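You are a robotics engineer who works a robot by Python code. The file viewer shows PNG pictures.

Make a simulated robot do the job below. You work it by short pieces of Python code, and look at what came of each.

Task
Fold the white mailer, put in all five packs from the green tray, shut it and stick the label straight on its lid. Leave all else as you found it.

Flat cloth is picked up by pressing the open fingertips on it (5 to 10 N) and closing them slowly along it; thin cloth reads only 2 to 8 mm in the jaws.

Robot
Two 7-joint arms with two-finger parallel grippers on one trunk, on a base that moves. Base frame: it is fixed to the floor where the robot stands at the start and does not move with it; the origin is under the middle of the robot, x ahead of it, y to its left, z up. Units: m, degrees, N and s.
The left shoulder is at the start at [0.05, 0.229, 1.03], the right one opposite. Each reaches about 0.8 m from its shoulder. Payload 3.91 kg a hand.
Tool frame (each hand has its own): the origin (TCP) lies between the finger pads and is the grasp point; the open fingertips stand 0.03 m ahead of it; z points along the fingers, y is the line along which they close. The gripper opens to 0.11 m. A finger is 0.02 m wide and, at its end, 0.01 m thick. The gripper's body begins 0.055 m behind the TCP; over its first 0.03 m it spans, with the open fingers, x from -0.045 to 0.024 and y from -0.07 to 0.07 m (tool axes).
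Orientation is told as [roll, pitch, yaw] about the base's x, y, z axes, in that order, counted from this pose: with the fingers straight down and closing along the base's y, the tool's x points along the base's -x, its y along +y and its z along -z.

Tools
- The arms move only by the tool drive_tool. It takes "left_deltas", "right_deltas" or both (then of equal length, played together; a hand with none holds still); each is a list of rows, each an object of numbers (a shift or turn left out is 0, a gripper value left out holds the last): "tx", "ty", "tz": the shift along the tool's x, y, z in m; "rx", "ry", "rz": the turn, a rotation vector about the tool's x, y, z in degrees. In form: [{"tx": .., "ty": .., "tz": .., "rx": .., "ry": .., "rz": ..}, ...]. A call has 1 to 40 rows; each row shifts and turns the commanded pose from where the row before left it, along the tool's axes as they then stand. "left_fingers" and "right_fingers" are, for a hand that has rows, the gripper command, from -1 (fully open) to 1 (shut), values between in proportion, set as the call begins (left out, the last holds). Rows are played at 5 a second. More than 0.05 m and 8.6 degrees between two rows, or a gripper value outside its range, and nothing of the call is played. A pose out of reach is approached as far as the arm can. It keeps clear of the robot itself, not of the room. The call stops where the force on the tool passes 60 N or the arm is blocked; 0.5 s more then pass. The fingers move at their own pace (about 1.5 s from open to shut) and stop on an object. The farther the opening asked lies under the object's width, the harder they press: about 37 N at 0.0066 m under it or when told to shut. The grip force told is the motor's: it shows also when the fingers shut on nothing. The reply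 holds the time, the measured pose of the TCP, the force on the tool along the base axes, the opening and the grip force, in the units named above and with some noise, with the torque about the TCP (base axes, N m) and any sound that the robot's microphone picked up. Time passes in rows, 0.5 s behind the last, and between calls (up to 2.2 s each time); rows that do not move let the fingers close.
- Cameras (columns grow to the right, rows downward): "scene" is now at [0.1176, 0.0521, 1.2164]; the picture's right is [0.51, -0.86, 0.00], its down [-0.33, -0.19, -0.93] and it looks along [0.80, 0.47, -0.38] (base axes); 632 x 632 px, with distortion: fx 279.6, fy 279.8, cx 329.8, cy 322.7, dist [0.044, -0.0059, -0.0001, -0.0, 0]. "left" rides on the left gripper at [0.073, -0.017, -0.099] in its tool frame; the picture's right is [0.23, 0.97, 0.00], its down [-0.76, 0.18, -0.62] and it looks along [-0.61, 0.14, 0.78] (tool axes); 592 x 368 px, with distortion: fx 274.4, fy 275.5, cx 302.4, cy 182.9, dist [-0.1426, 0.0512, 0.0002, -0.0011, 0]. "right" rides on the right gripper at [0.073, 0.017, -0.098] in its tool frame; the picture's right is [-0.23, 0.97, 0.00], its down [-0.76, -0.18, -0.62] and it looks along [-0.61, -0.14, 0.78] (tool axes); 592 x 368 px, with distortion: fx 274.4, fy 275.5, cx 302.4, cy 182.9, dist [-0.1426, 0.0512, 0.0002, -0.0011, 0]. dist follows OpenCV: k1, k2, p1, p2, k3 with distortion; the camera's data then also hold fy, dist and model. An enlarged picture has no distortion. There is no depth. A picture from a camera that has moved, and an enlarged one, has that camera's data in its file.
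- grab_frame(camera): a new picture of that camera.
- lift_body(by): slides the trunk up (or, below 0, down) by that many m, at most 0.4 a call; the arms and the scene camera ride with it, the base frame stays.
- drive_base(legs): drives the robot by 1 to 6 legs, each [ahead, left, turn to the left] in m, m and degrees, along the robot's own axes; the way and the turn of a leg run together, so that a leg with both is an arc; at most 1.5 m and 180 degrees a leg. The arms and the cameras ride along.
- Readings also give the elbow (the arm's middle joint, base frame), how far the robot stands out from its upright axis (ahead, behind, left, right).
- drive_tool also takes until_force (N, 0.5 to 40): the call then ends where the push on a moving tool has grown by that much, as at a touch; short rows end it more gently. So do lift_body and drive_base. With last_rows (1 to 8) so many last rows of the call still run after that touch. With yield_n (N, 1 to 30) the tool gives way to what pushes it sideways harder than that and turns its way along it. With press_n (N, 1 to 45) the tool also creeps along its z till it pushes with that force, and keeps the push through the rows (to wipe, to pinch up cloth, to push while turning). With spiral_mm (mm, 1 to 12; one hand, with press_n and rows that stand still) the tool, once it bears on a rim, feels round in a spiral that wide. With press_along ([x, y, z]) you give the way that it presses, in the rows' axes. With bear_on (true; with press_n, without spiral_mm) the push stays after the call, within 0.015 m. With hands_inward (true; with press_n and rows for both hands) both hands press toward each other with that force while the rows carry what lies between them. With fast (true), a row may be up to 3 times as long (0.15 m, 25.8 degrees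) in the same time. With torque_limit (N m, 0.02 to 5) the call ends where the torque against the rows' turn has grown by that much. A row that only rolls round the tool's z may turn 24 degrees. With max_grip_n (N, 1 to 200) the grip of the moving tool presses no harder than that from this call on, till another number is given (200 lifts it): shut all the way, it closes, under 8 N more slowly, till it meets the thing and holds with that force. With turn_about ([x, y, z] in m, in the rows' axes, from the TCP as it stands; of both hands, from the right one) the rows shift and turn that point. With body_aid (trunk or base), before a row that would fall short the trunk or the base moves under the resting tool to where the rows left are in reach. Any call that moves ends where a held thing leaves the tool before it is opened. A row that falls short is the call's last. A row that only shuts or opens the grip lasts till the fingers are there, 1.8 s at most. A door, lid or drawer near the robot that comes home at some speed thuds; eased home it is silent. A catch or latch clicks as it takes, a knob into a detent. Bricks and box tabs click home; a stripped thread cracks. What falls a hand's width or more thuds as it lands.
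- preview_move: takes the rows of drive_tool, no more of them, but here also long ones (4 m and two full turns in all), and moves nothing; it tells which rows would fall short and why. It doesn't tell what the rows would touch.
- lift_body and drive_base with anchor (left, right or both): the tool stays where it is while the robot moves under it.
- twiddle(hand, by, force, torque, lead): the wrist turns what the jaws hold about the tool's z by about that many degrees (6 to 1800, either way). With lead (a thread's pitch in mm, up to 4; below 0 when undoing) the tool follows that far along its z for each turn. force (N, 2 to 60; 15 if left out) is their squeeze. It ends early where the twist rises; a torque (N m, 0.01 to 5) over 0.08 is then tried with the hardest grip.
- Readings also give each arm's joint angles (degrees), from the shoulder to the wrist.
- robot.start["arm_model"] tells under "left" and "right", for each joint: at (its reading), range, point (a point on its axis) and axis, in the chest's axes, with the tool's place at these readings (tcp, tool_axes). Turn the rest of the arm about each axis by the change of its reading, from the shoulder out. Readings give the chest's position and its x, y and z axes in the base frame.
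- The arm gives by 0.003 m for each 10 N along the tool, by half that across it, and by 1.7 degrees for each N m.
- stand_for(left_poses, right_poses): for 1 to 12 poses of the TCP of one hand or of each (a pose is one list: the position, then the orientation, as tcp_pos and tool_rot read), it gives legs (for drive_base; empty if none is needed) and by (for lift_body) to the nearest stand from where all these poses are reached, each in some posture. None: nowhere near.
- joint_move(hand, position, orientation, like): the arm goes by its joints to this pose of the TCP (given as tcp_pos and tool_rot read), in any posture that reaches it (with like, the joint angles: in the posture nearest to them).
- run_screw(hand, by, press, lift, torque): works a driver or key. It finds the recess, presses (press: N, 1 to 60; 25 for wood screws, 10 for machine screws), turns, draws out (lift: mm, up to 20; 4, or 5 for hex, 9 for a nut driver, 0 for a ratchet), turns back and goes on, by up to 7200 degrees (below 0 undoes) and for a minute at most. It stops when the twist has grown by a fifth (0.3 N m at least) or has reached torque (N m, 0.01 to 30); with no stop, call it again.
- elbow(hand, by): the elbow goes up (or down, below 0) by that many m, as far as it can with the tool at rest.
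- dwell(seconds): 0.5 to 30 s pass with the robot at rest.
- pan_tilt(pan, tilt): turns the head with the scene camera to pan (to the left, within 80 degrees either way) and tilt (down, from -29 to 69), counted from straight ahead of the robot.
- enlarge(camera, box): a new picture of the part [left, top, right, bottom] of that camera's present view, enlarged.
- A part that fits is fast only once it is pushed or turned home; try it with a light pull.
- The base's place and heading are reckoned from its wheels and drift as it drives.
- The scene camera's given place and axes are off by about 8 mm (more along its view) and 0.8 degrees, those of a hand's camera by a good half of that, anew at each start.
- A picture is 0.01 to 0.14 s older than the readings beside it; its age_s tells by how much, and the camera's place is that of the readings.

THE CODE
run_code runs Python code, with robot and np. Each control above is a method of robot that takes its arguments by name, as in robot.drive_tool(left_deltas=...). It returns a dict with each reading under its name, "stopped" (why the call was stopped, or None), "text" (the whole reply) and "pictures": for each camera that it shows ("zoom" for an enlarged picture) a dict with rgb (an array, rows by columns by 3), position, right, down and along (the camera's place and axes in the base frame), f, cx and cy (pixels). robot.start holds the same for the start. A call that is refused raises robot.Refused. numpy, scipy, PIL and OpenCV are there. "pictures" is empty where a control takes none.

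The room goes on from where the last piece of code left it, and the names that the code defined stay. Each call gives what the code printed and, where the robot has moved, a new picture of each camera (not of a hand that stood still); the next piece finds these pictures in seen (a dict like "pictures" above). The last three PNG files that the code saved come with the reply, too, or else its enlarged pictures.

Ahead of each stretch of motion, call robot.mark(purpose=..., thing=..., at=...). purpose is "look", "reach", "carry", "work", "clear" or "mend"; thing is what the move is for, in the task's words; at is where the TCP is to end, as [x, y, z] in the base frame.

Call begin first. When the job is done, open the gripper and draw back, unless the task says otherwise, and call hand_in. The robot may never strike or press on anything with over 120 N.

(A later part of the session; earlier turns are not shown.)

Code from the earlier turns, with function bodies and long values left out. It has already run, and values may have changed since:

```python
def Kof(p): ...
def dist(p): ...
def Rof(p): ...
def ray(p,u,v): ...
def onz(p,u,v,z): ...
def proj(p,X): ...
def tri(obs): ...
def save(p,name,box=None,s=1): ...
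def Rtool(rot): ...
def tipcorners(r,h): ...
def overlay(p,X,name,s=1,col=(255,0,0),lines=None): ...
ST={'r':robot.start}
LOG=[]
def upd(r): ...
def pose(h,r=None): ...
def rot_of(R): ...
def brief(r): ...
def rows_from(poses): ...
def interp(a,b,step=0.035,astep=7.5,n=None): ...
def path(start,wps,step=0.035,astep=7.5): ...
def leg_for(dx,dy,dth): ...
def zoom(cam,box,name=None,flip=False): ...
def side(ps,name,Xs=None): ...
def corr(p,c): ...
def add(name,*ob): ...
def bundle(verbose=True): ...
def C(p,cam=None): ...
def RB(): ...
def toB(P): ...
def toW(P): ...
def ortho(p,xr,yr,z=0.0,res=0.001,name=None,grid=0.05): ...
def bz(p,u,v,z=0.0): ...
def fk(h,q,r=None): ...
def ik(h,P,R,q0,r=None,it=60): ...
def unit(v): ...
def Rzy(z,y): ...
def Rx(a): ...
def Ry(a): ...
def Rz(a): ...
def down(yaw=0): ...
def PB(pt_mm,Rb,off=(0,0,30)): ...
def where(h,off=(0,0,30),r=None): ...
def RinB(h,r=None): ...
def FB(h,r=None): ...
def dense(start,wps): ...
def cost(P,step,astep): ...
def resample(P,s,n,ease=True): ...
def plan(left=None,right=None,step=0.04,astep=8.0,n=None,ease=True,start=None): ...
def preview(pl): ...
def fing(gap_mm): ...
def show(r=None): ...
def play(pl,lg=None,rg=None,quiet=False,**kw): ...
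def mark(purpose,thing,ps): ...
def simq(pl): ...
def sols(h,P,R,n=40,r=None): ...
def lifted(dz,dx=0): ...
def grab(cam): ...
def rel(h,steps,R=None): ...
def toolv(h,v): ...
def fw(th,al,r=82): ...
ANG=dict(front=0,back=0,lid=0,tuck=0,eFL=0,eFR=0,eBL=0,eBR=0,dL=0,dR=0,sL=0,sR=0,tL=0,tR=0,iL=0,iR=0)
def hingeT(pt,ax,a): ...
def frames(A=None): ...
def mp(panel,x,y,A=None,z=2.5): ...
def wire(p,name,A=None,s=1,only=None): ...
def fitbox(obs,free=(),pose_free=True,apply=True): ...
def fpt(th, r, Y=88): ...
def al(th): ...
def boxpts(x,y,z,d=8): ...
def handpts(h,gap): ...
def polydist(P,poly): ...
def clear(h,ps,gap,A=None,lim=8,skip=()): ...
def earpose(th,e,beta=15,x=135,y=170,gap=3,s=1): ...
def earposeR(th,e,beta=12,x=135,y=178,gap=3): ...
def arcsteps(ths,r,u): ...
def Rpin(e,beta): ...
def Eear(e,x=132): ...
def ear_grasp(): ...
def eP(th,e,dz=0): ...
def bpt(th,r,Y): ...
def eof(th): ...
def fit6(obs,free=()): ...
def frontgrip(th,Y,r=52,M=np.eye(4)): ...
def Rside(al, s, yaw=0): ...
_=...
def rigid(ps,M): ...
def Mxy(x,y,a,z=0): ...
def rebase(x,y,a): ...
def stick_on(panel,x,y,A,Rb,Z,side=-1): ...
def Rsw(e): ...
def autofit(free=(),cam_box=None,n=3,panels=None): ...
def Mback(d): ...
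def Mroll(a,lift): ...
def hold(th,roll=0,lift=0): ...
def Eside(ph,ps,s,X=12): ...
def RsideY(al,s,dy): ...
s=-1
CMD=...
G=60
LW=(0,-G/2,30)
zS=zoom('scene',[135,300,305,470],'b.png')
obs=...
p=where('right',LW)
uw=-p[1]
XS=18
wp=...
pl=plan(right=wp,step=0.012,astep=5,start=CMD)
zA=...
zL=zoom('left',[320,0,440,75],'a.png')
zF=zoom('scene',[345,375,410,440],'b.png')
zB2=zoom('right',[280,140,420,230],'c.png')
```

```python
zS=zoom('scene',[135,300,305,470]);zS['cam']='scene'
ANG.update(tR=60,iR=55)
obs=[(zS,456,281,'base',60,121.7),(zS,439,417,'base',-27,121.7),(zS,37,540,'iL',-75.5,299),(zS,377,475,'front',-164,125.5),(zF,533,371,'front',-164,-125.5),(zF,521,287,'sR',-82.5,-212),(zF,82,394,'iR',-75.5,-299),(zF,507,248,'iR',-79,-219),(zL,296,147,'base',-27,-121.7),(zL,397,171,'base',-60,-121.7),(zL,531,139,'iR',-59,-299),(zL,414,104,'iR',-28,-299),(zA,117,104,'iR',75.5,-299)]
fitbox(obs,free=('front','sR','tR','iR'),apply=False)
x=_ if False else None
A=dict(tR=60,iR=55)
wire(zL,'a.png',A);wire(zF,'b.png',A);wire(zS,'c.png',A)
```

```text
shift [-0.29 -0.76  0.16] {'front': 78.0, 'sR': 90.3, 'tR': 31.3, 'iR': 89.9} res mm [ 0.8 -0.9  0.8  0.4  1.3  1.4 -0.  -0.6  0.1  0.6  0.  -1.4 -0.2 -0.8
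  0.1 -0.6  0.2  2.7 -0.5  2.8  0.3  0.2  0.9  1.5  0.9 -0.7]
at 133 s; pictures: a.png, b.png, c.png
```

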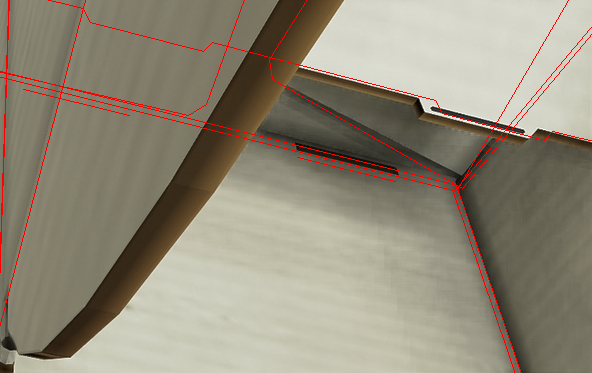

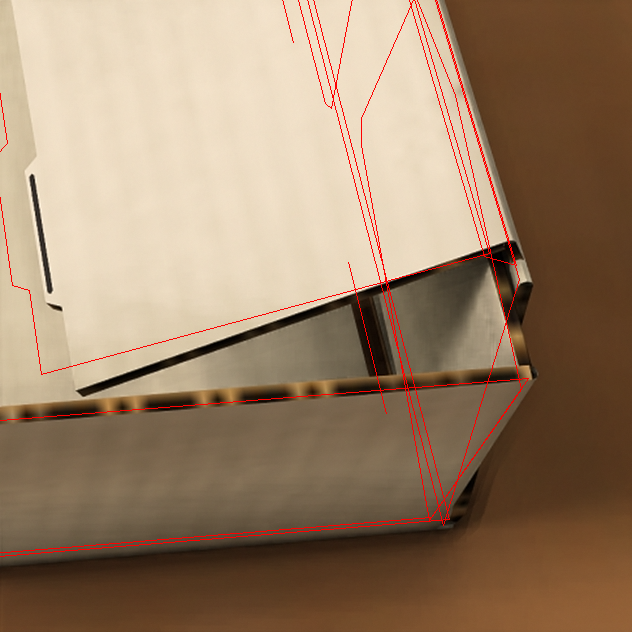

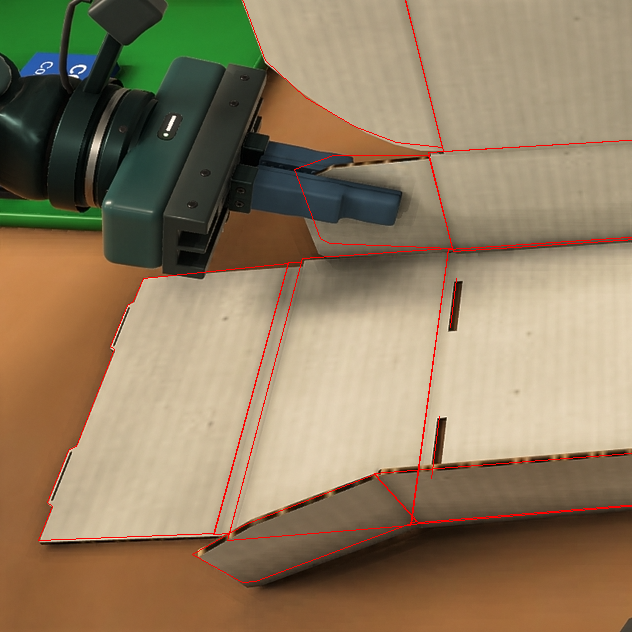

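```python
ANG.update(front=78,back=79,tR=31,iR=90,sR=90,eBL=-5,eFL=-16,lid=0)
def Rroll(al,roll,fw=0,s=1): return Ry(-fw)@Rside(al,s)@Rz(roll)
print(RinB('left').round(2),Rroll(70,-90).round(2),Rroll(70,90).round(2),sep='\n')
def RsL(e): return Rroll(np.interp(e,[-5,25,60,95],[60,48,26,0]),np.interp(e,[-5,25,60,95],[-70,-50,-22,0]),np.interp(e,[-5,60],[0,13]))
eL=[-5,10,25,42,60,78,95,112,128,145,161]
WBL=[stick_on('eBL',112,183,{'eBL':e},RsL(e),42 if e<40 else 38) for e in eL]
for e,w in zip(eL,WBL): print(e,w.round(),clear('left',PB(w,RsL(e)),0,{'eBL':e},lim=12,skip=(('f+','eBL'),('f-','eBL'))))
```

```text
[[-0.01 -1.   -0.02]
 [-0.34  0.03 -0.94]
 [ 0.94 -0.01 -0.34]]
[[-0.   -1.    0.  ]
 [-0.34  0.   -0.94]
 [ 0.94 -0.   -0.34]]
[[-0.    1.    0.  ]
 [ 0.34  0.   -0.94]
 [-0.94 -0.   -0.34]]
-5 [119. 180.  42.] {}
10 [ 96. 185.  42.] {}
25 [ 78. 184.  42.] {}
42 [ 60. 177.  38.] {'body/dL': 8}
60 [ 46. 168.  38.] {}
78 [ 36. 152.  38.] {}
95 [ 30. 136.  38.] {}
112 [ 30. 118.  38.] {}
128 [ 34. 103.  38.] {}
145 [43. 87. 38.] {}
161 [57. 76. 38.] {}
at 133 s; pictures: none, as the robot has not moved
```

```python
P,R=CMD['left']
t=(P-R[:,2]*0.072+RB()@[0.012,0,0],R)
mark('clear','white mailer back corner flap',t)
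pl=plan(left=[t],step=0.022,start=CMD);pl['left']=[pl['left'][0]]*2+pl['left']
play(pl,lg=36,quiet=True);CMD['left']=t
zA=zoom('scene',[190,300,330,440],'a.png');zA['cam']='scene';wire(zA,'a.png')
show()
```

```text
t 136.1 stopped: None
  left tip [ 96.9 212.   73.8] z [-0.03 -0.94 -0.35] y [-1.    0.04 -0.01] F [ 0.7 -0.7 -0.7] gap 0.0363 g 0.0 q [ 50  55 -59  69 142 -75  84]
  right tip [  21.6 -102.1   47.3] z [ 0.  0. -1.] y [0. 1. 0.] F [-0.  -0.2  3. ] gap 0.0604 g 0.1 q [  77   27  -84   96 -102   91 -117]
  > left joints allow a turn about the tool's z of: [270.0, -100.0]
at 136 s; pictures: scene, right, left, a.png
```

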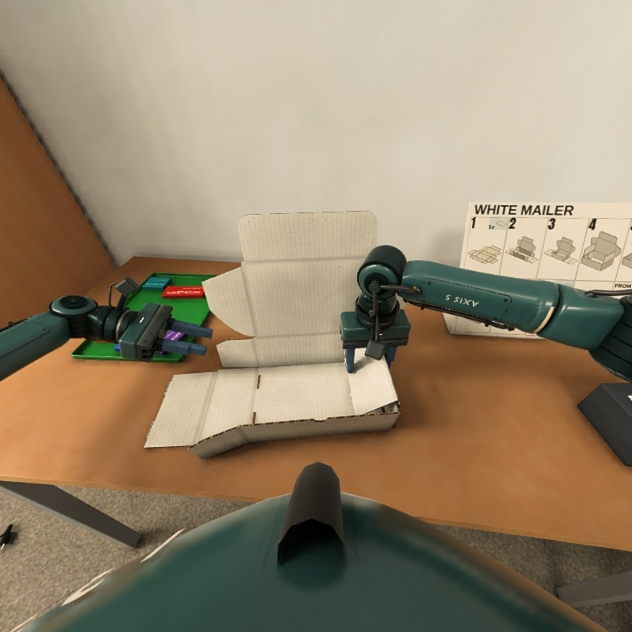

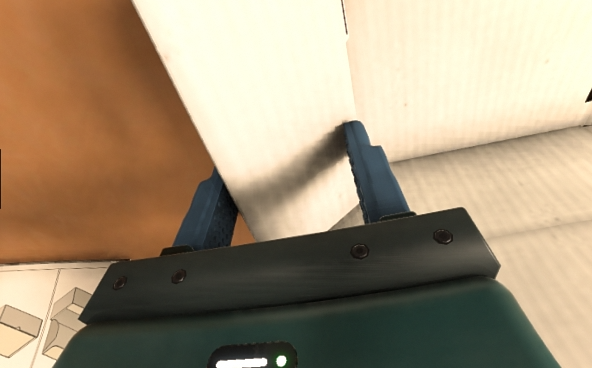

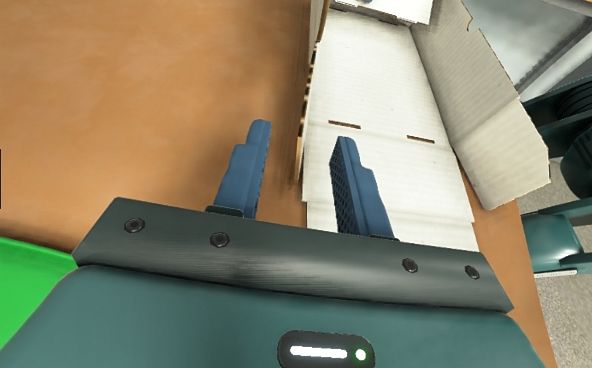

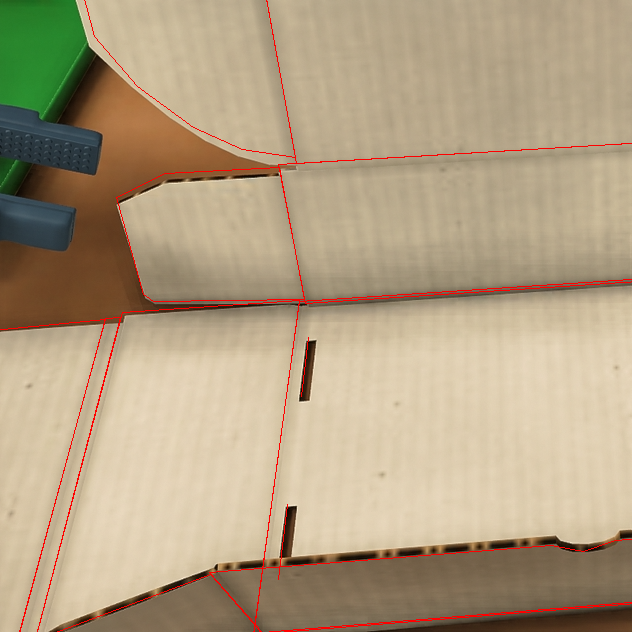

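```python
zF=zoom('scene',[345,375,410,440],'b.png');zF['cam']='scene'
zL=zoom('left',[320,0,440,75],'a.png');zL['cam']='left'
zG=zoom('scene',[325,330,390,395],'c.png');zG['cam']='scene'
```

```text
at 136 s; pictures: b.png, a.png, c.png
```

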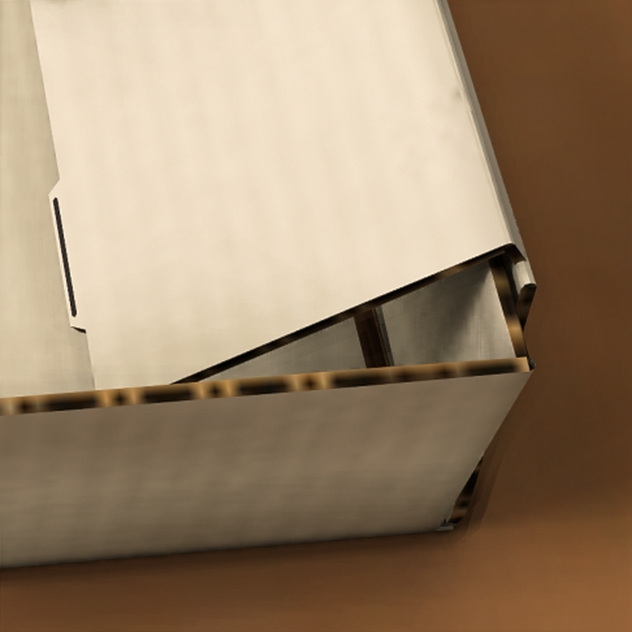

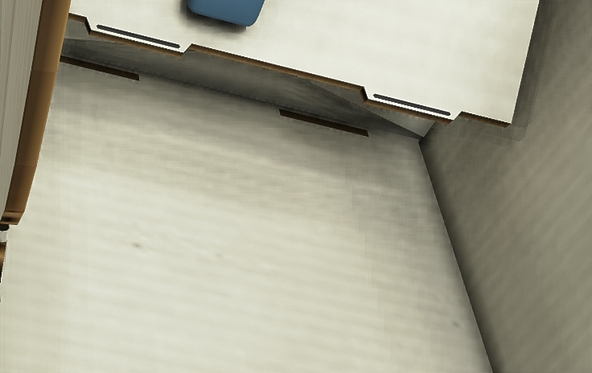

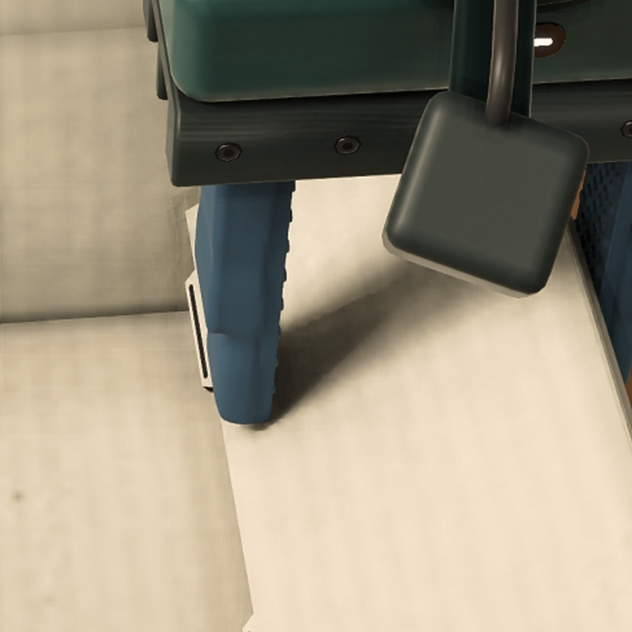

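```python
P,R=CMD['right']
t=(P+RB()@[0,-0.023,-0.005],R)
mark('work','white mailer right side wall',t)
pl={'right':[CMD['right']]+interp(CMD['right'],t,n=4)+[t]*3}
r=play(pl,rg=0,max_grip_n=15);CMD['right']=t
zF=zoom('scene',[345,365,420,440],'b.png');zF['cam']='scene'
zL=zoom('left',[320,0,440,75],'a.png');zL['cam']='left'
```

```text
t 138.4 stopped: None
  left tip [ 96.3 211.8  73.3] z [-0.03 -0.94 -0.35] y [-1.    0.04 -0.01] F [ 0.7 -0.4  0.6] gap 0.0363 g 0.0 q [ 50  55 -59  69 142 -75  84]
  right tip [  22.1 -124.5   44.3] z [ 0.    0.01 -1.  ] y [-0.    1.    0.01] F [ 0.  -1.   8.1] gap 0.0444 g 11.2 q [  76   30  -83   97 -102   91 -120]
  > right joints allow a turn about the tool's z of: [300.0, -50.0]
at 138 s; pictures: scene, right, b.png, a.png
```

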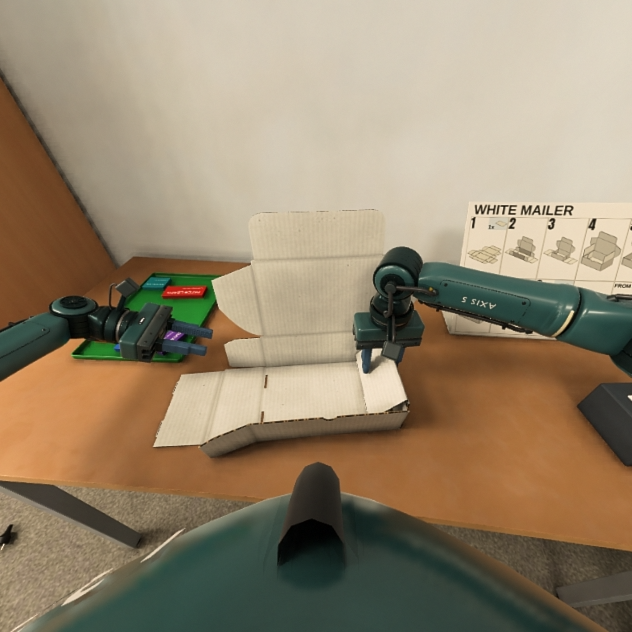

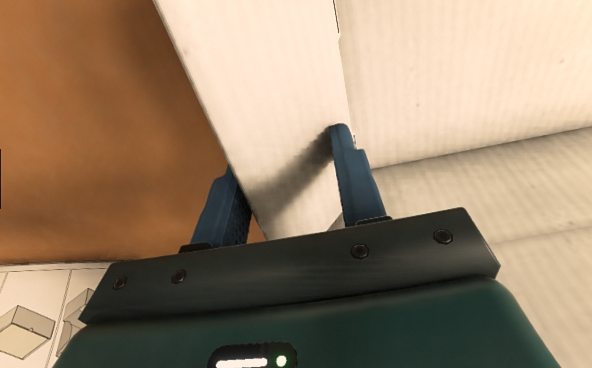

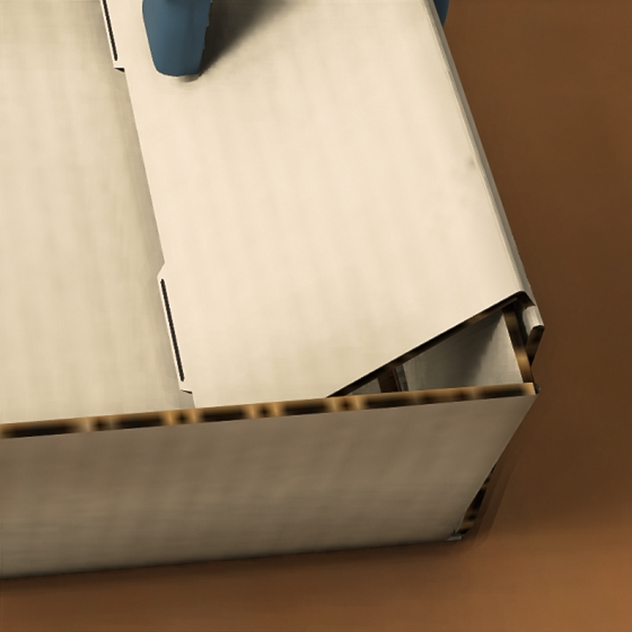

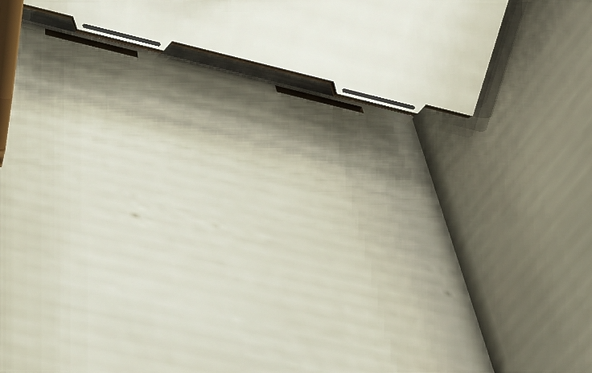

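```python
zS=zoom('scene',[145,310,305,470],'a.png');zS['cam']='scene'
zL2=zoom('left',[270,0,570,220],'b.png');zL2['cam']='left'
```

```text
at 138 s; pictures: a.png, b.png
```

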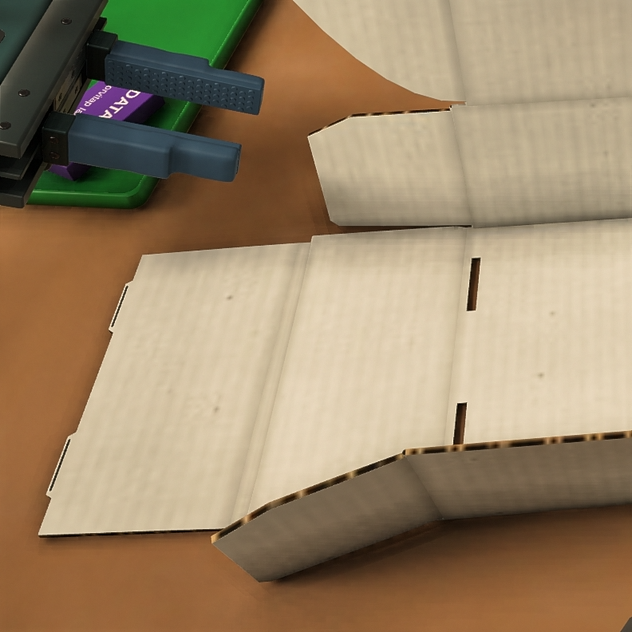

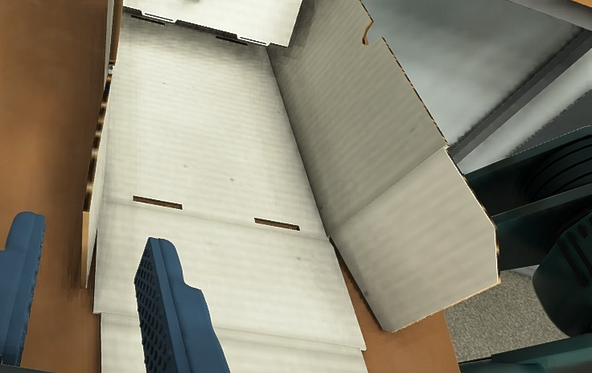

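```python
ANG.update(back=81,tR=50,iR=90,sR=88)
obs=[(zS,477,258,'base',60,121.7),(zS,471,310,'base',27,121.7),(zS,463,403,'base',-27,121.7),(zS,38,534,'iL',-75.5,299),(zS,142,255,'iL',75.5,299),(zS,405,453,'front',-164,125.5),(zS,452,106,'back',163,125.5),(zS,308,136,'eBL',146,202.5),(zS,213,539,'eFL',-146.5,202.5),
(zF,534,388,'front',-164,-125.5),(zF,536,326,'sR',-82.5,-212),(zF,516,300,'iR',-79,-219),(zF,192,391,'iR',-59,-299),(zF,125,70,'iR',28,-299),(zL,471,116,'iR',-75.5,-299),(zL,276,89,'base',-27,-121.7),(zL,362,110,'base',-60,-121.7)]
fitbox(obs,free=('front','back','eBL','eFL','sR','tR','iR'))
eL=[-3,10,25,42,60,78,95,112,128,145,161]
WBL=[stick_on('eBL',112,183,{'eBL':e},RsL(e),42 if e<40 else 38) for e in eL]
w0=WBL[0]+[6,30,10]
wp=[PB(w0,RsL(-5)),PB(WBL[0]+[6,2,0],RsL(-5))]+[PB(w,RsL(e)) for e,w in zip(eL,WBL)]
print([clear('left',PB(w,RsL(e)),0,{'eBL':e},lim=6,skip=(('f+','eBL'),('f-','eBL'))) for e,w in zip(eL,WBL)])
pl=plan(left=wp,step=0.02,astep=7,start=CMD);pl['left']+=[pl['left'][-1]]
print([clear('left',p,g,lim=5) for p,g in zip(pl['left'][:5],(36,25,10,0,0))])
t=preview(pl)
```

```text
shift [ -1.06 -16.82   0.11] {'front': 80.8, 'back': 80.0, 'eBL': -4.2, 'eFL': -15.8, 'sR': 90.0, 'tR': 46.4, 'iR': 91.9} res mm [-0.  -0.8  0.5 -0.9 -0.2  0.2  0.9  1.   1.   0.7 -0.4 -0.4 -0.3 -0.
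 -0.3 -0.2 -1.1  0.1  1.4 -0.2 -0.  -0.3  0.3 -0.4  0.3 -0.1  0.1 -1.6
  0.3  1.5  0.7  1.3  0.1  1.2]
[{}, {}, {}, {}, {}, {}, {}, {}, {}, {}, {}]
[{}, {}, {}, {}, {}]
preview 25 rows: every row is in reach
at 138 s; pictures: scene
```

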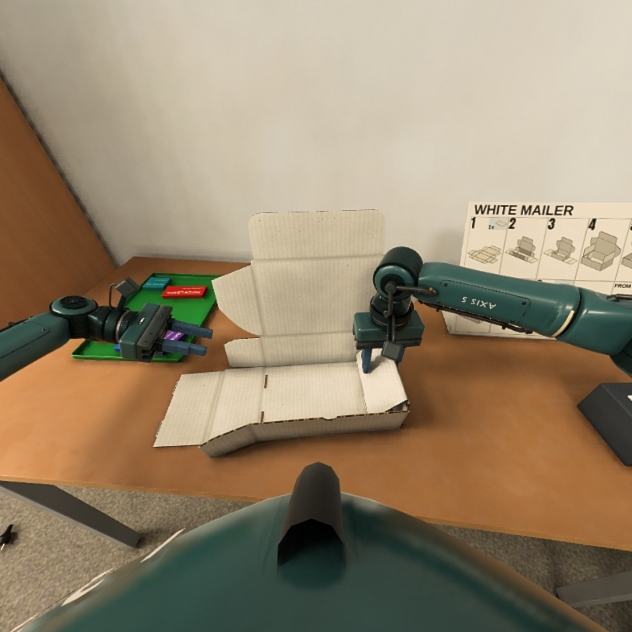

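```python
mark('work','white mailer back corner flap',wp[-1])
r=play(pl,lg=0);CMD['left']=wp[-1]
zB=zoom('left',[150,20,470,220],'b.png');zB['cam']='left';wire(zB,'b.png',{'eBL':160})
```

```text
t 144.0 stopped: None
  left tip [56.8 74.6 36.9] z [ 0.22  0.01 -0.98] y [-0.    1.    0.01] F [-0.7  0.1  0.9] gap 0.0 g 26.8 q [ 74  28 -84 102  63 -89  78]
  right tip [  22.4 -106.9   44.9] z [-0.  0. -1.] y [0.01 1.   0.  ] F [-0.7 -2.   6.1] gap 0.0236 g 11.8 q [  76   30  -84   97 -102   91 -119]
  > left joints allow a turn about the tool's z of: [250.0, -120.0]
at 144 s; pictures: scene, right, left, b.png
```

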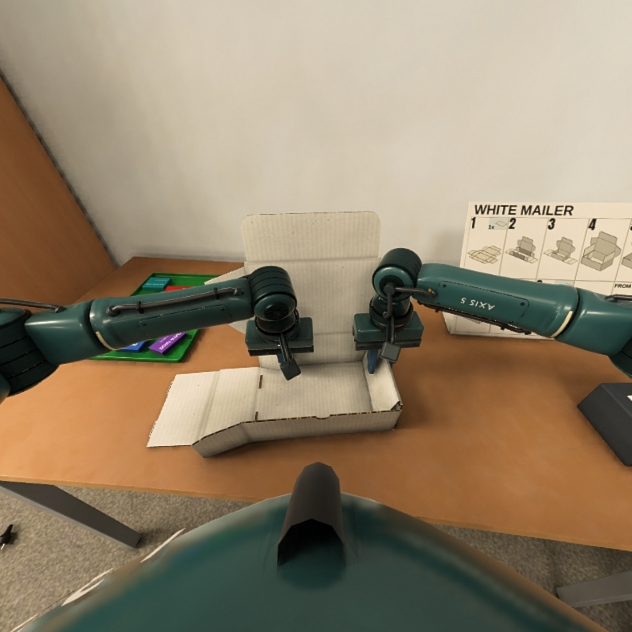

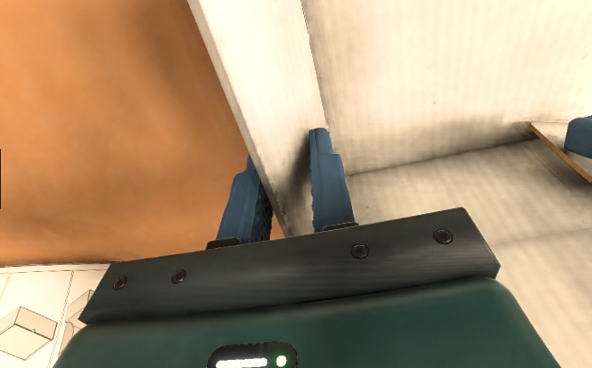

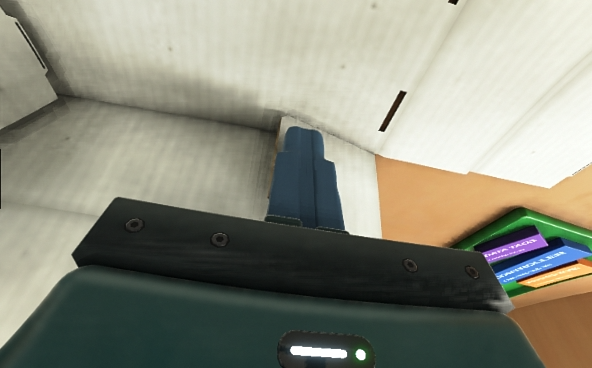

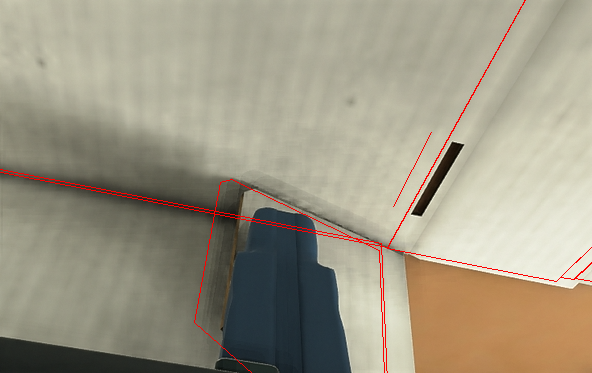

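```python
rebase(0,12,0)
Rf=down(0)
wp=[PB(WBL[i]+[-3,0,0],Ry(-13)@down(0)) for i in (9,8,7,6,5)]+[PB((30,178,42),Ry(-8)@down(0)),PB((0,208,44),Rf),PB((-90,230,44),Rf),PB((-128,222,42),Rf),PB((-140,195,40),Rf)]
pl=plan(left=wp,step=0.028,start=CMD)
if 'every row' in preview(pl):
    mark('reach','white mailer front corner flap',wp[-1])
    r=play(pl);CMD['left']=wp[-1]
    zF=zoom('scene',[320,330,430,440],'a.png');zF['cam']='scene'
    zR=zoom('right',[200,0,400,130],'b.png');zR['cam']='right'
    zL=zoom('left',[0,20,400,260],'c.png');zL['cam']='left'
```

```text
preview 13 rows: every row is in reach
t 148.1 stopped: None
  left tip [-138.2  193.2   40.9] z [ 0.    0.01 -1.  ] y [0.   1.   0.01] F [-0.7  0.2  0.2] gap 0.0 g 27.1 q [ 67  60 -83 142  72 -91  86]
  right tip [  22.7 -120.6   42.1] z [-0. -0. -1.] y [ 0.  1. -0.] F [0.2 1.3 0.3] gap 0.0088 g 13.7 q [  76   30  -84   96 -102   90 -119]
  > left joints allow a turn about the tool's z of: [260.0, -90.0]
at 148 s; pictures: scene, right, left, a.png, b.png, c.png
```

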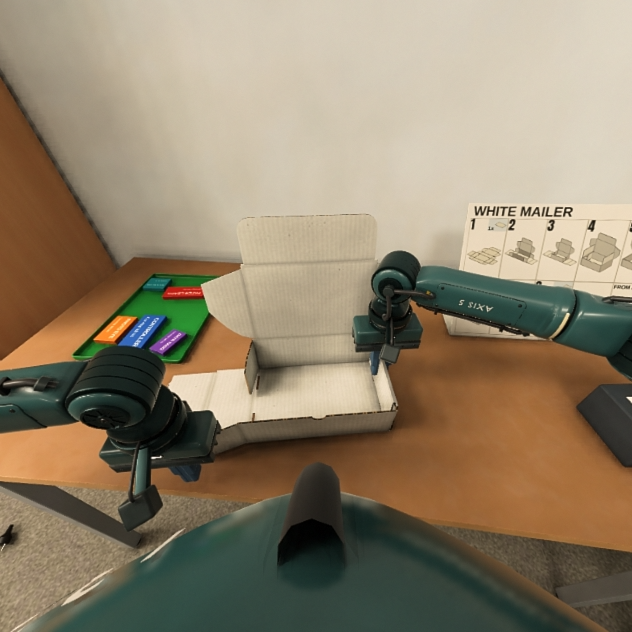

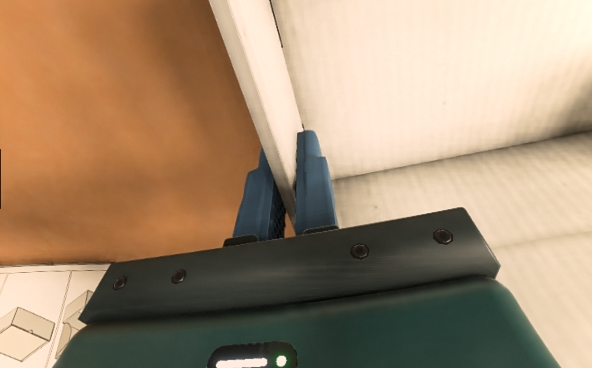

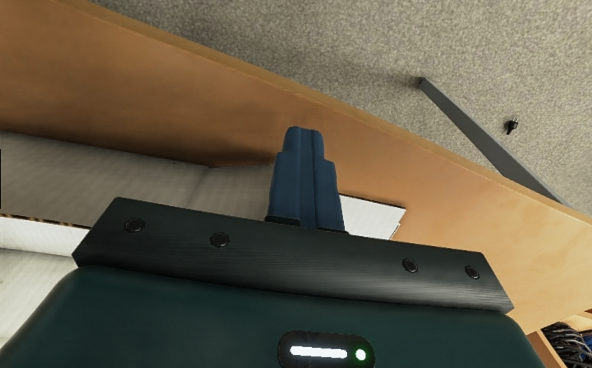

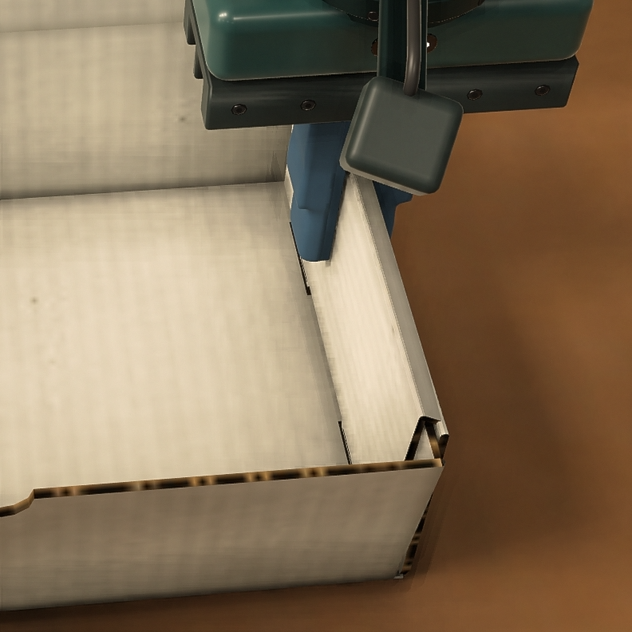

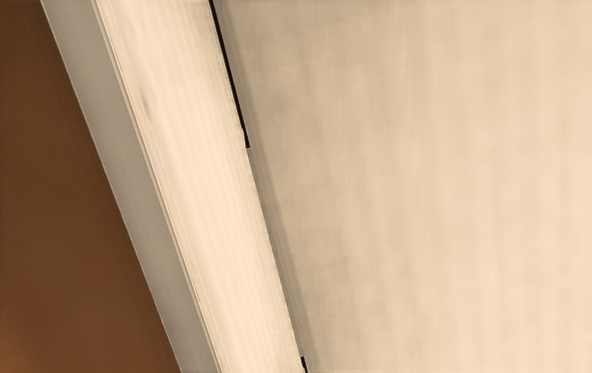

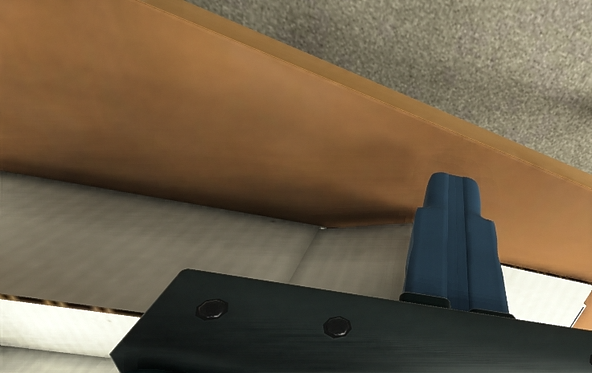

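```python
for r_ in LOG[-3:]:
    print([l for l in r_['text'].split('\n') if any(w in l.lower() for w in('sound','click','heard','thud','mic'))], [k for k in r_ if k not in robot.start])
zF=zoom('scene',[370,385,410,425],'a.png');zF['cam']='scene'
zR=zoom('right',[255,0,325,60],'b.png');zR['cam']='right'
zL=zoom('scene',[230,330,300,420],'c.png');zL['cam']='scene'
```

```text
[] ['left_mean force', 'right_mean force', "right joints allow a turn about the tool's z of"]
[] ["left joints allow a turn about the tool's z of"]
[] ["left joints allow a turn about the tool's z of"]
at 148 s; pictures: a.png, b.png, c.png
```

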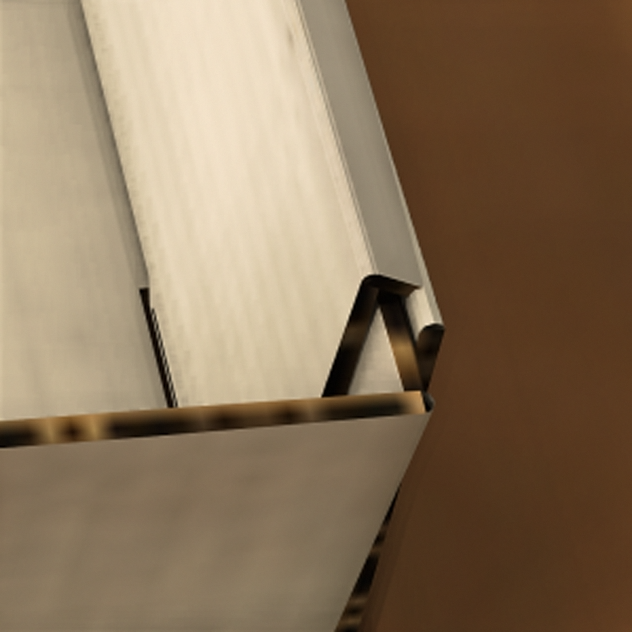

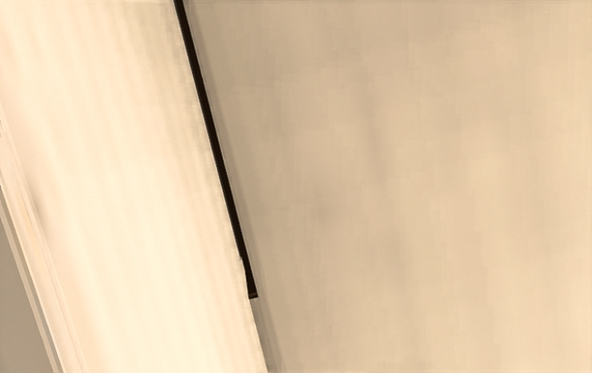

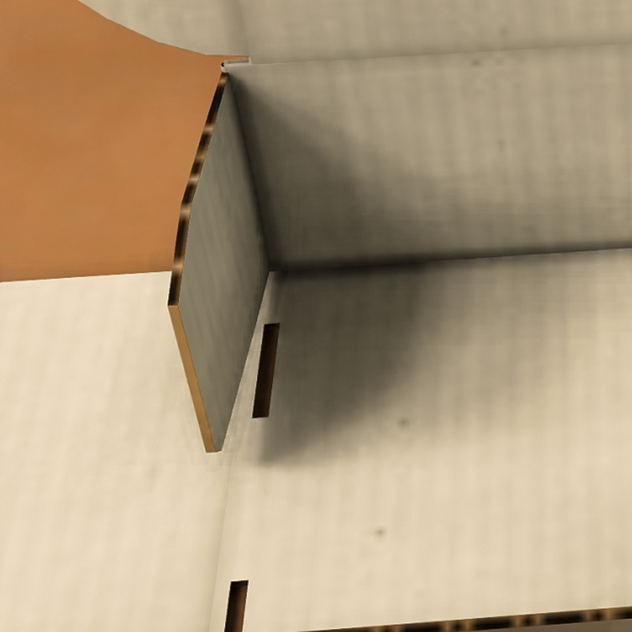

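```python
ANG.update(eBL=82,tR=75,iR=105,front=83,back=83)
obs=[(zL,272,324,'base',60,121.7),(zL,260,417,'base',27,121.7),(zL,239,581,'base',-27,121.7),(zL,223,66,'back',163,125.5),(zL,178,305,'eBL',146,202.5),(zL,219,450,'eBL',88.5,202.5),
(zF,426,397,'front',-164,-125.5),(zF,426,329,'sR',-82.5,-212),(zF,378,288,'iR',-79,-219),(zF,157,287,'base',-27,-121.7)]
fitbox(obs,free=('front','back','eBL','tR'))
ANG['iR']=180-ANG['tR']
ef=[-14,10,35,60,85,110,135,152,163]
WFL=[stick_on('eFL',-125,183,{'eFL':e},Rf,38) for e in ef]
print([clear('left',PB(w,Rf),0,{'eFL':e},lim=10,skip=(('f+','eFL'),('f-','eFL'))) for e,w in zip(ef,WFL)])
wp=[PB(w,Rf) for w in WFL]
pl=plan(left=wp,step=0.024,start=CMD);pl['left']+=[pl['left'][-1]]
pb=plan(left=[PB(WFL[i]+[2,0,0],Rf) for i in (7,6,5,4)]+[PB((-40,175,42),Rf),PB((-25,235,48),Rside(14,1)),PB((0,300,45),Rside(30,1))],step=0.03,start={'left':pl['left'][-1]})
pl['left']+=pb['left'][1:]
if 'every row' in preview(pl):
    mark('work','white mailer front corner flap',wp[-1])
    r=play(pl);CMD['left']=pl['left'][-1]
    zF=zoom('scene',[370,385,410,425],'a.png');zF['cam']='scene'
    zL=zoom('left',[0,0,330,210],'b.png');zL['cam']='left'
    zS=zoom('scene',[140,310,300,470],'c.png');zS['cam']='scene'
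```

```text
shift [ 0.21  5.91 -0.18] {'front': 84.2, 'back': 83.8, 'eBL': 87.1, 'tR': 76.8} res mm [-0.4 -0.7 -0.3 -1.  -0.4  0.4 -0.7  0.5  0.3 -0.2 -0.4 -0.1  0.3 -0.1
  0.7 -0.4  0.3  0.2  0.6  0.6]
[{}, {}, {}, {}, {}, {}, {}, {}, {}]
preview 21 rows: every row is in reach
t 153.3 stopped: None
  left tip [  0.5 298.7  45.6] z [-0.   -0.49 -0.87] y [-0.    0.87 -0.49] F [ 0.4  0.4 -0.1] gap 0.0 g 27.0 q [ 59  80 -72 104 110 -67  21]
  right tip [  22.6 -126.6   42. ] z [ 0.  0. -1.] y [-0.  1.  0.] F [0.6 0.3 0.2] gap 0.0087 g 12.7 q [  76   30  -84   97 -102   91 -119]
  > left joints allow a turn about the tool's z of: [190.0, -150.0]
at 153 s; pictures: scene, left, a.png, b.png, c.png
```

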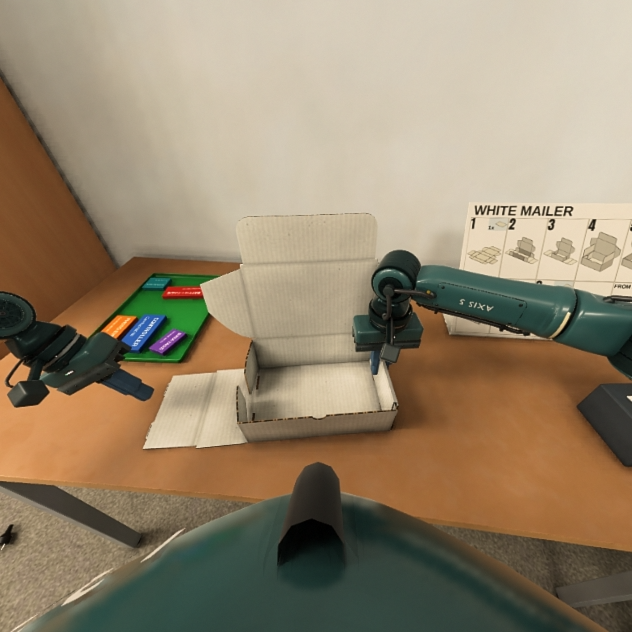

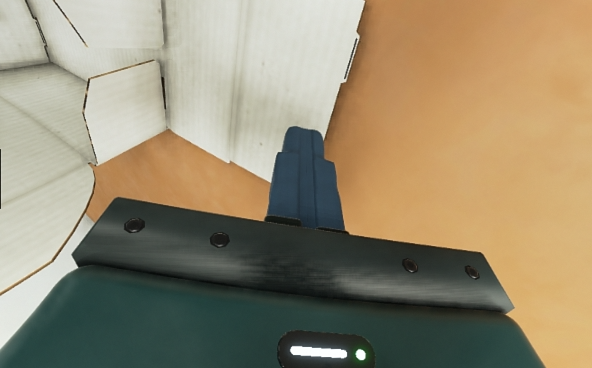

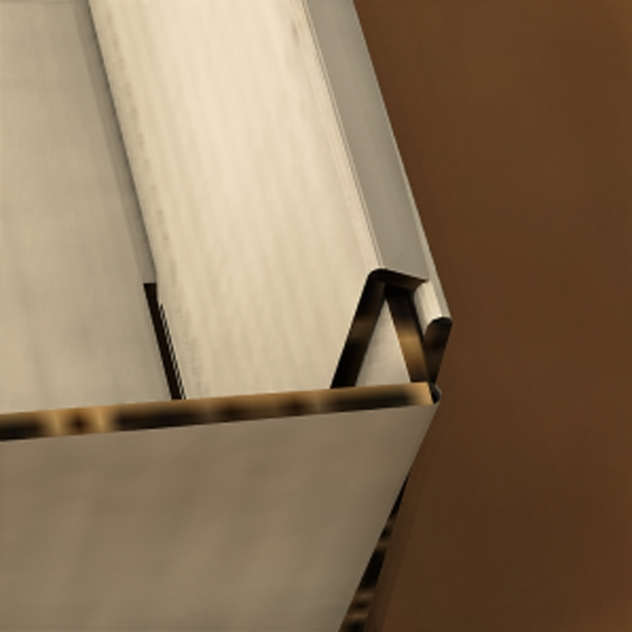

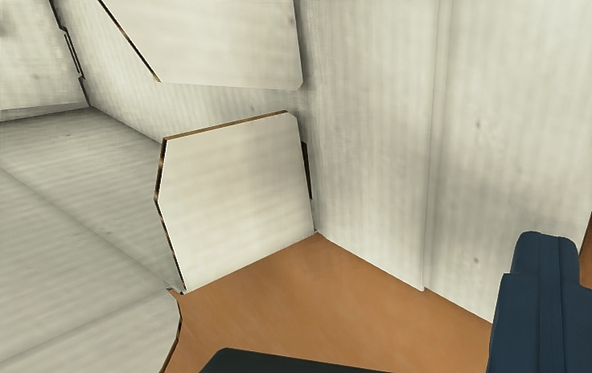

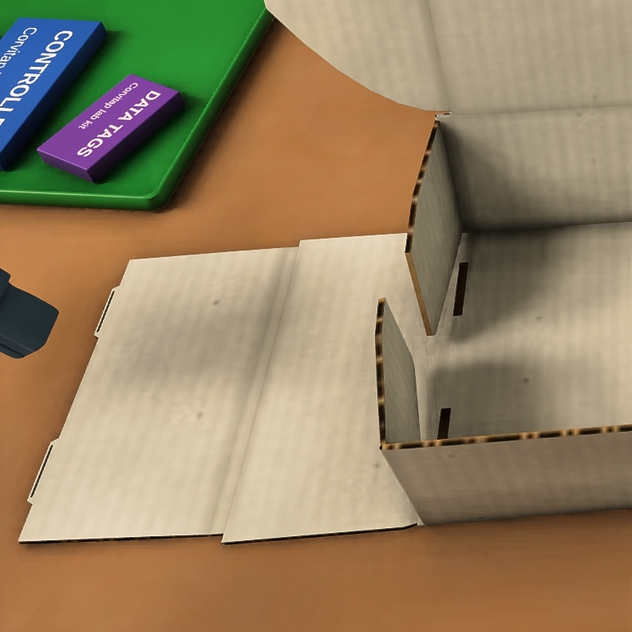

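```python
zT=zoom('left',[5,0,85,75],'a.png');zT['cam']='left'
print([l for l in ST['r']['text'].split('\n') if not l.startswith(('left_','right_'))])
```

```text
['t: 153.3', "left joints allow a turn about the tool's z of: [190.0, -150.0]", 'trunk travel left (down, up): [-0.347, 0.156]', 'robot x, y, heading: [0.172, 0.4345, 21.9]', 'stands out: [0.508, 0.295, 0.591, 0.429]', 'chest position: [0.1756, 0.4301, 1.1287]', 'chest axes: [[0.9276, 0.3736, 0.0], [-0.3736, 0.9276, 0.0], [0.0, 0.0, 1.0]]', 'head pan, tilt: [-0.1, 42.0]']
at 153 s; pictures: a.png
```

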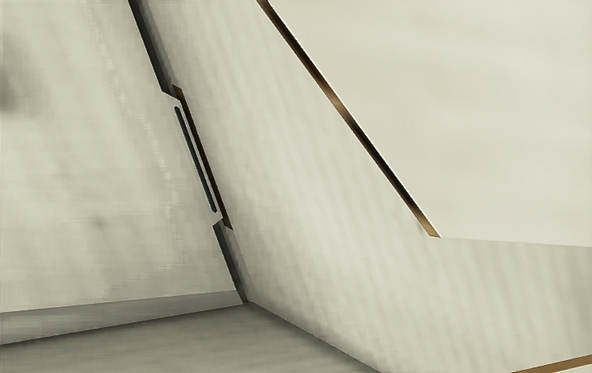

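```python
p=where('right');print(p)
Rt=Ry(-15)@down(0)
t=PB((p[0]+8,p[1],20),Rt)
print(clear('right',PB((p[0]+8,p[1],10),Rt),9,lim=10))
mark('work','white mailer right side wall',PB((p[0]+8,p[1],11),Rt))
pl=plan(right=[t],step=0.006,astep=3,start=CMD)
r=play(pl,rg=0,max_grip_n=8);CMD['right']=t
r=upd(robot.drive_tool(right_deltas=[{}]*5,press_n=30,press_along=toolv('right',(0,0,-1))));show(r)
zT=zoom('left',[5,0,85,75],'a.png');zT['cam']='left'
zF=zoom('scene',[360,375,420,435],'b.png');zF['cam']='scene'
```

```text
[  22.6416 -126.5943   42.    ]
{'f+/table': 8, 'f+/base': 4, 'f+/eBR': 2, 'f+/sR': 5, 'f+/tR': -1, 'f+/iR': -1, 'f-/table': 8, 'f-/base': 5, 'f-/eBR': 4, 'f-/sR': 1, 'f-/tR': 1, 'f-/iR': 8, 'body/eFR': 9, 'body/sR': 1, 'body/tR': -1, 'body/iR': 1}
t 154.9 stopped: None
  left tip [ -0.7 299.2  47.5] z [-0.   -0.49 -0.87] y [-0.    0.87 -0.49] F [-1.1  0.2  0.2] gap 0.0 g 26.8 q [ 59  80 -72 104 110 -67  21]
  right tip [  33.6 -126.9   27.9] z [ 0.26 -0.   -0.96] y [-0.  1. -0.] F [-3.5 -1.8 10.6] gap 0.0089 g 8.7 q [  74   34  -87  107 -119   82 -111]
  > right joints allow a turn about the tool's z of: [320.0, -70.0]
t 156.2 stopped: None
  left tip [ -1.1 299.2  47.8] z [-0.   -0.49 -0.87] y [-0.    0.87 -0.49] F [0.  0.1 0.6] gap 0.0 g 26.6 q [ 59  80 -72 104 110 -67  21]
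  right tip [  35.5 -125.9   11.5] z [ 0.27 -0.   -0.96] y [ 0.  1. -0.] F [-2.4 -4.4 21. ] gap 0.009 g 9.6 q [  72   34  -88  106 -121   81 -111]
  > right joints allow a turn about the tool's z of: [320.0, -70.0]
at 156 s; pictures: scene, right, a.png, b.png
```

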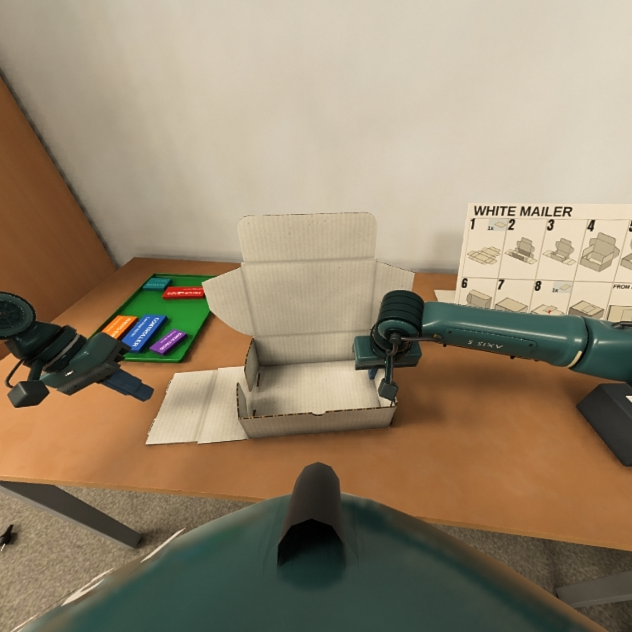

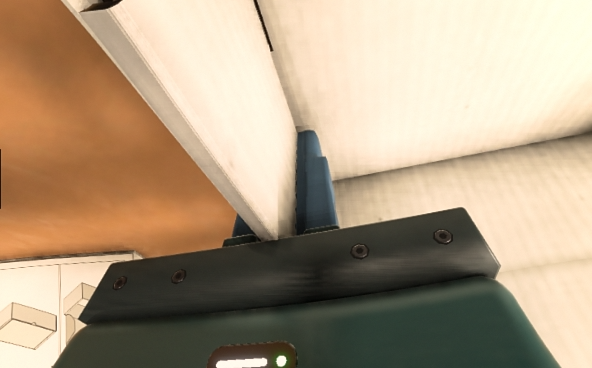

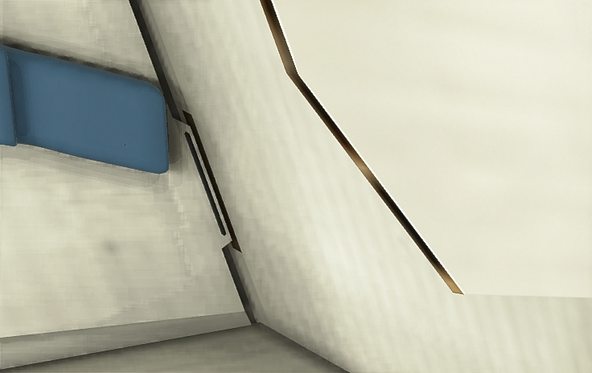

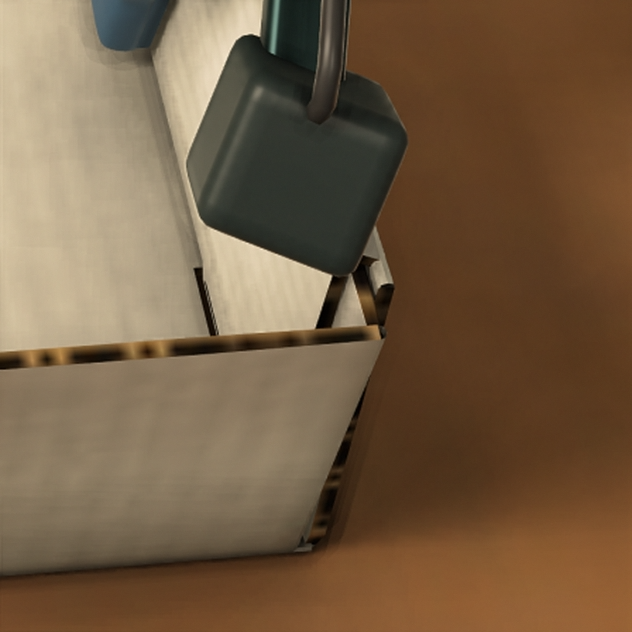

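```python
r=upd(robot.drive_tool(right_deltas=[{}]*6,press_n=38,press_along=toolv('right',(0,0,-1))));show(r)
zT=zoom('left',[5,0,85,75],'a.png');zT['cam']='left'
r=upd(robot.drive_tool(right_deltas=[{}]*2,right_fingers=fing(16)));show(r)
zT=zoom('left',[5,0,85,75],'b.png');zT['cam']='left'
zR=zoom('right',[50,0,350,190],'c.png');zR['cam']='right'
```

```text
t 157.6 stopped: None
  left tip [ -2.1 299.   46. ] z [-0.   -0.49 -0.87] y [ 0.    0.87 -0.49] F [-0.1  0.  -0.6] gap 0.0 g 27.0 q [ 59  80 -72 104 110 -67  21]
  right tip [  34.5 -127.2    8.6] z [ 0.26 -0.   -0.97] y [ 0.  1. -0.] F [-5.4 -5.8 37.7] gap 0.009 g 10.2 q [  72   34  -88  105 -120   80 -111]
  > right joints allow a turn about the tool's z of: [320.0, -70.0]
t 160.2 stopped: None
  left tip [ -0.3 298.7  46.3] z [-0.01 -0.49 -0.87] y [-0.    0.87 -0.49] F [ 0.5 -0.1  0.4] gap 0.0 g 26.9 q [ 60  80 -72 104 110 -67  21]
  right tip [  38.3 -125.9   11.2] z [ 0.25 -0.   -0.97] y [0. 1. 0.] F [ 0.2 -0.   1.6] gap 0.0161 g 0.1 q [  73   33  -88  104 -119   81 -112]
  > right joints allow a turn about the tool's z of: [320.0, -70.0]
at 160 s; pictures: scene, right, a.png, b.png, c.png
```

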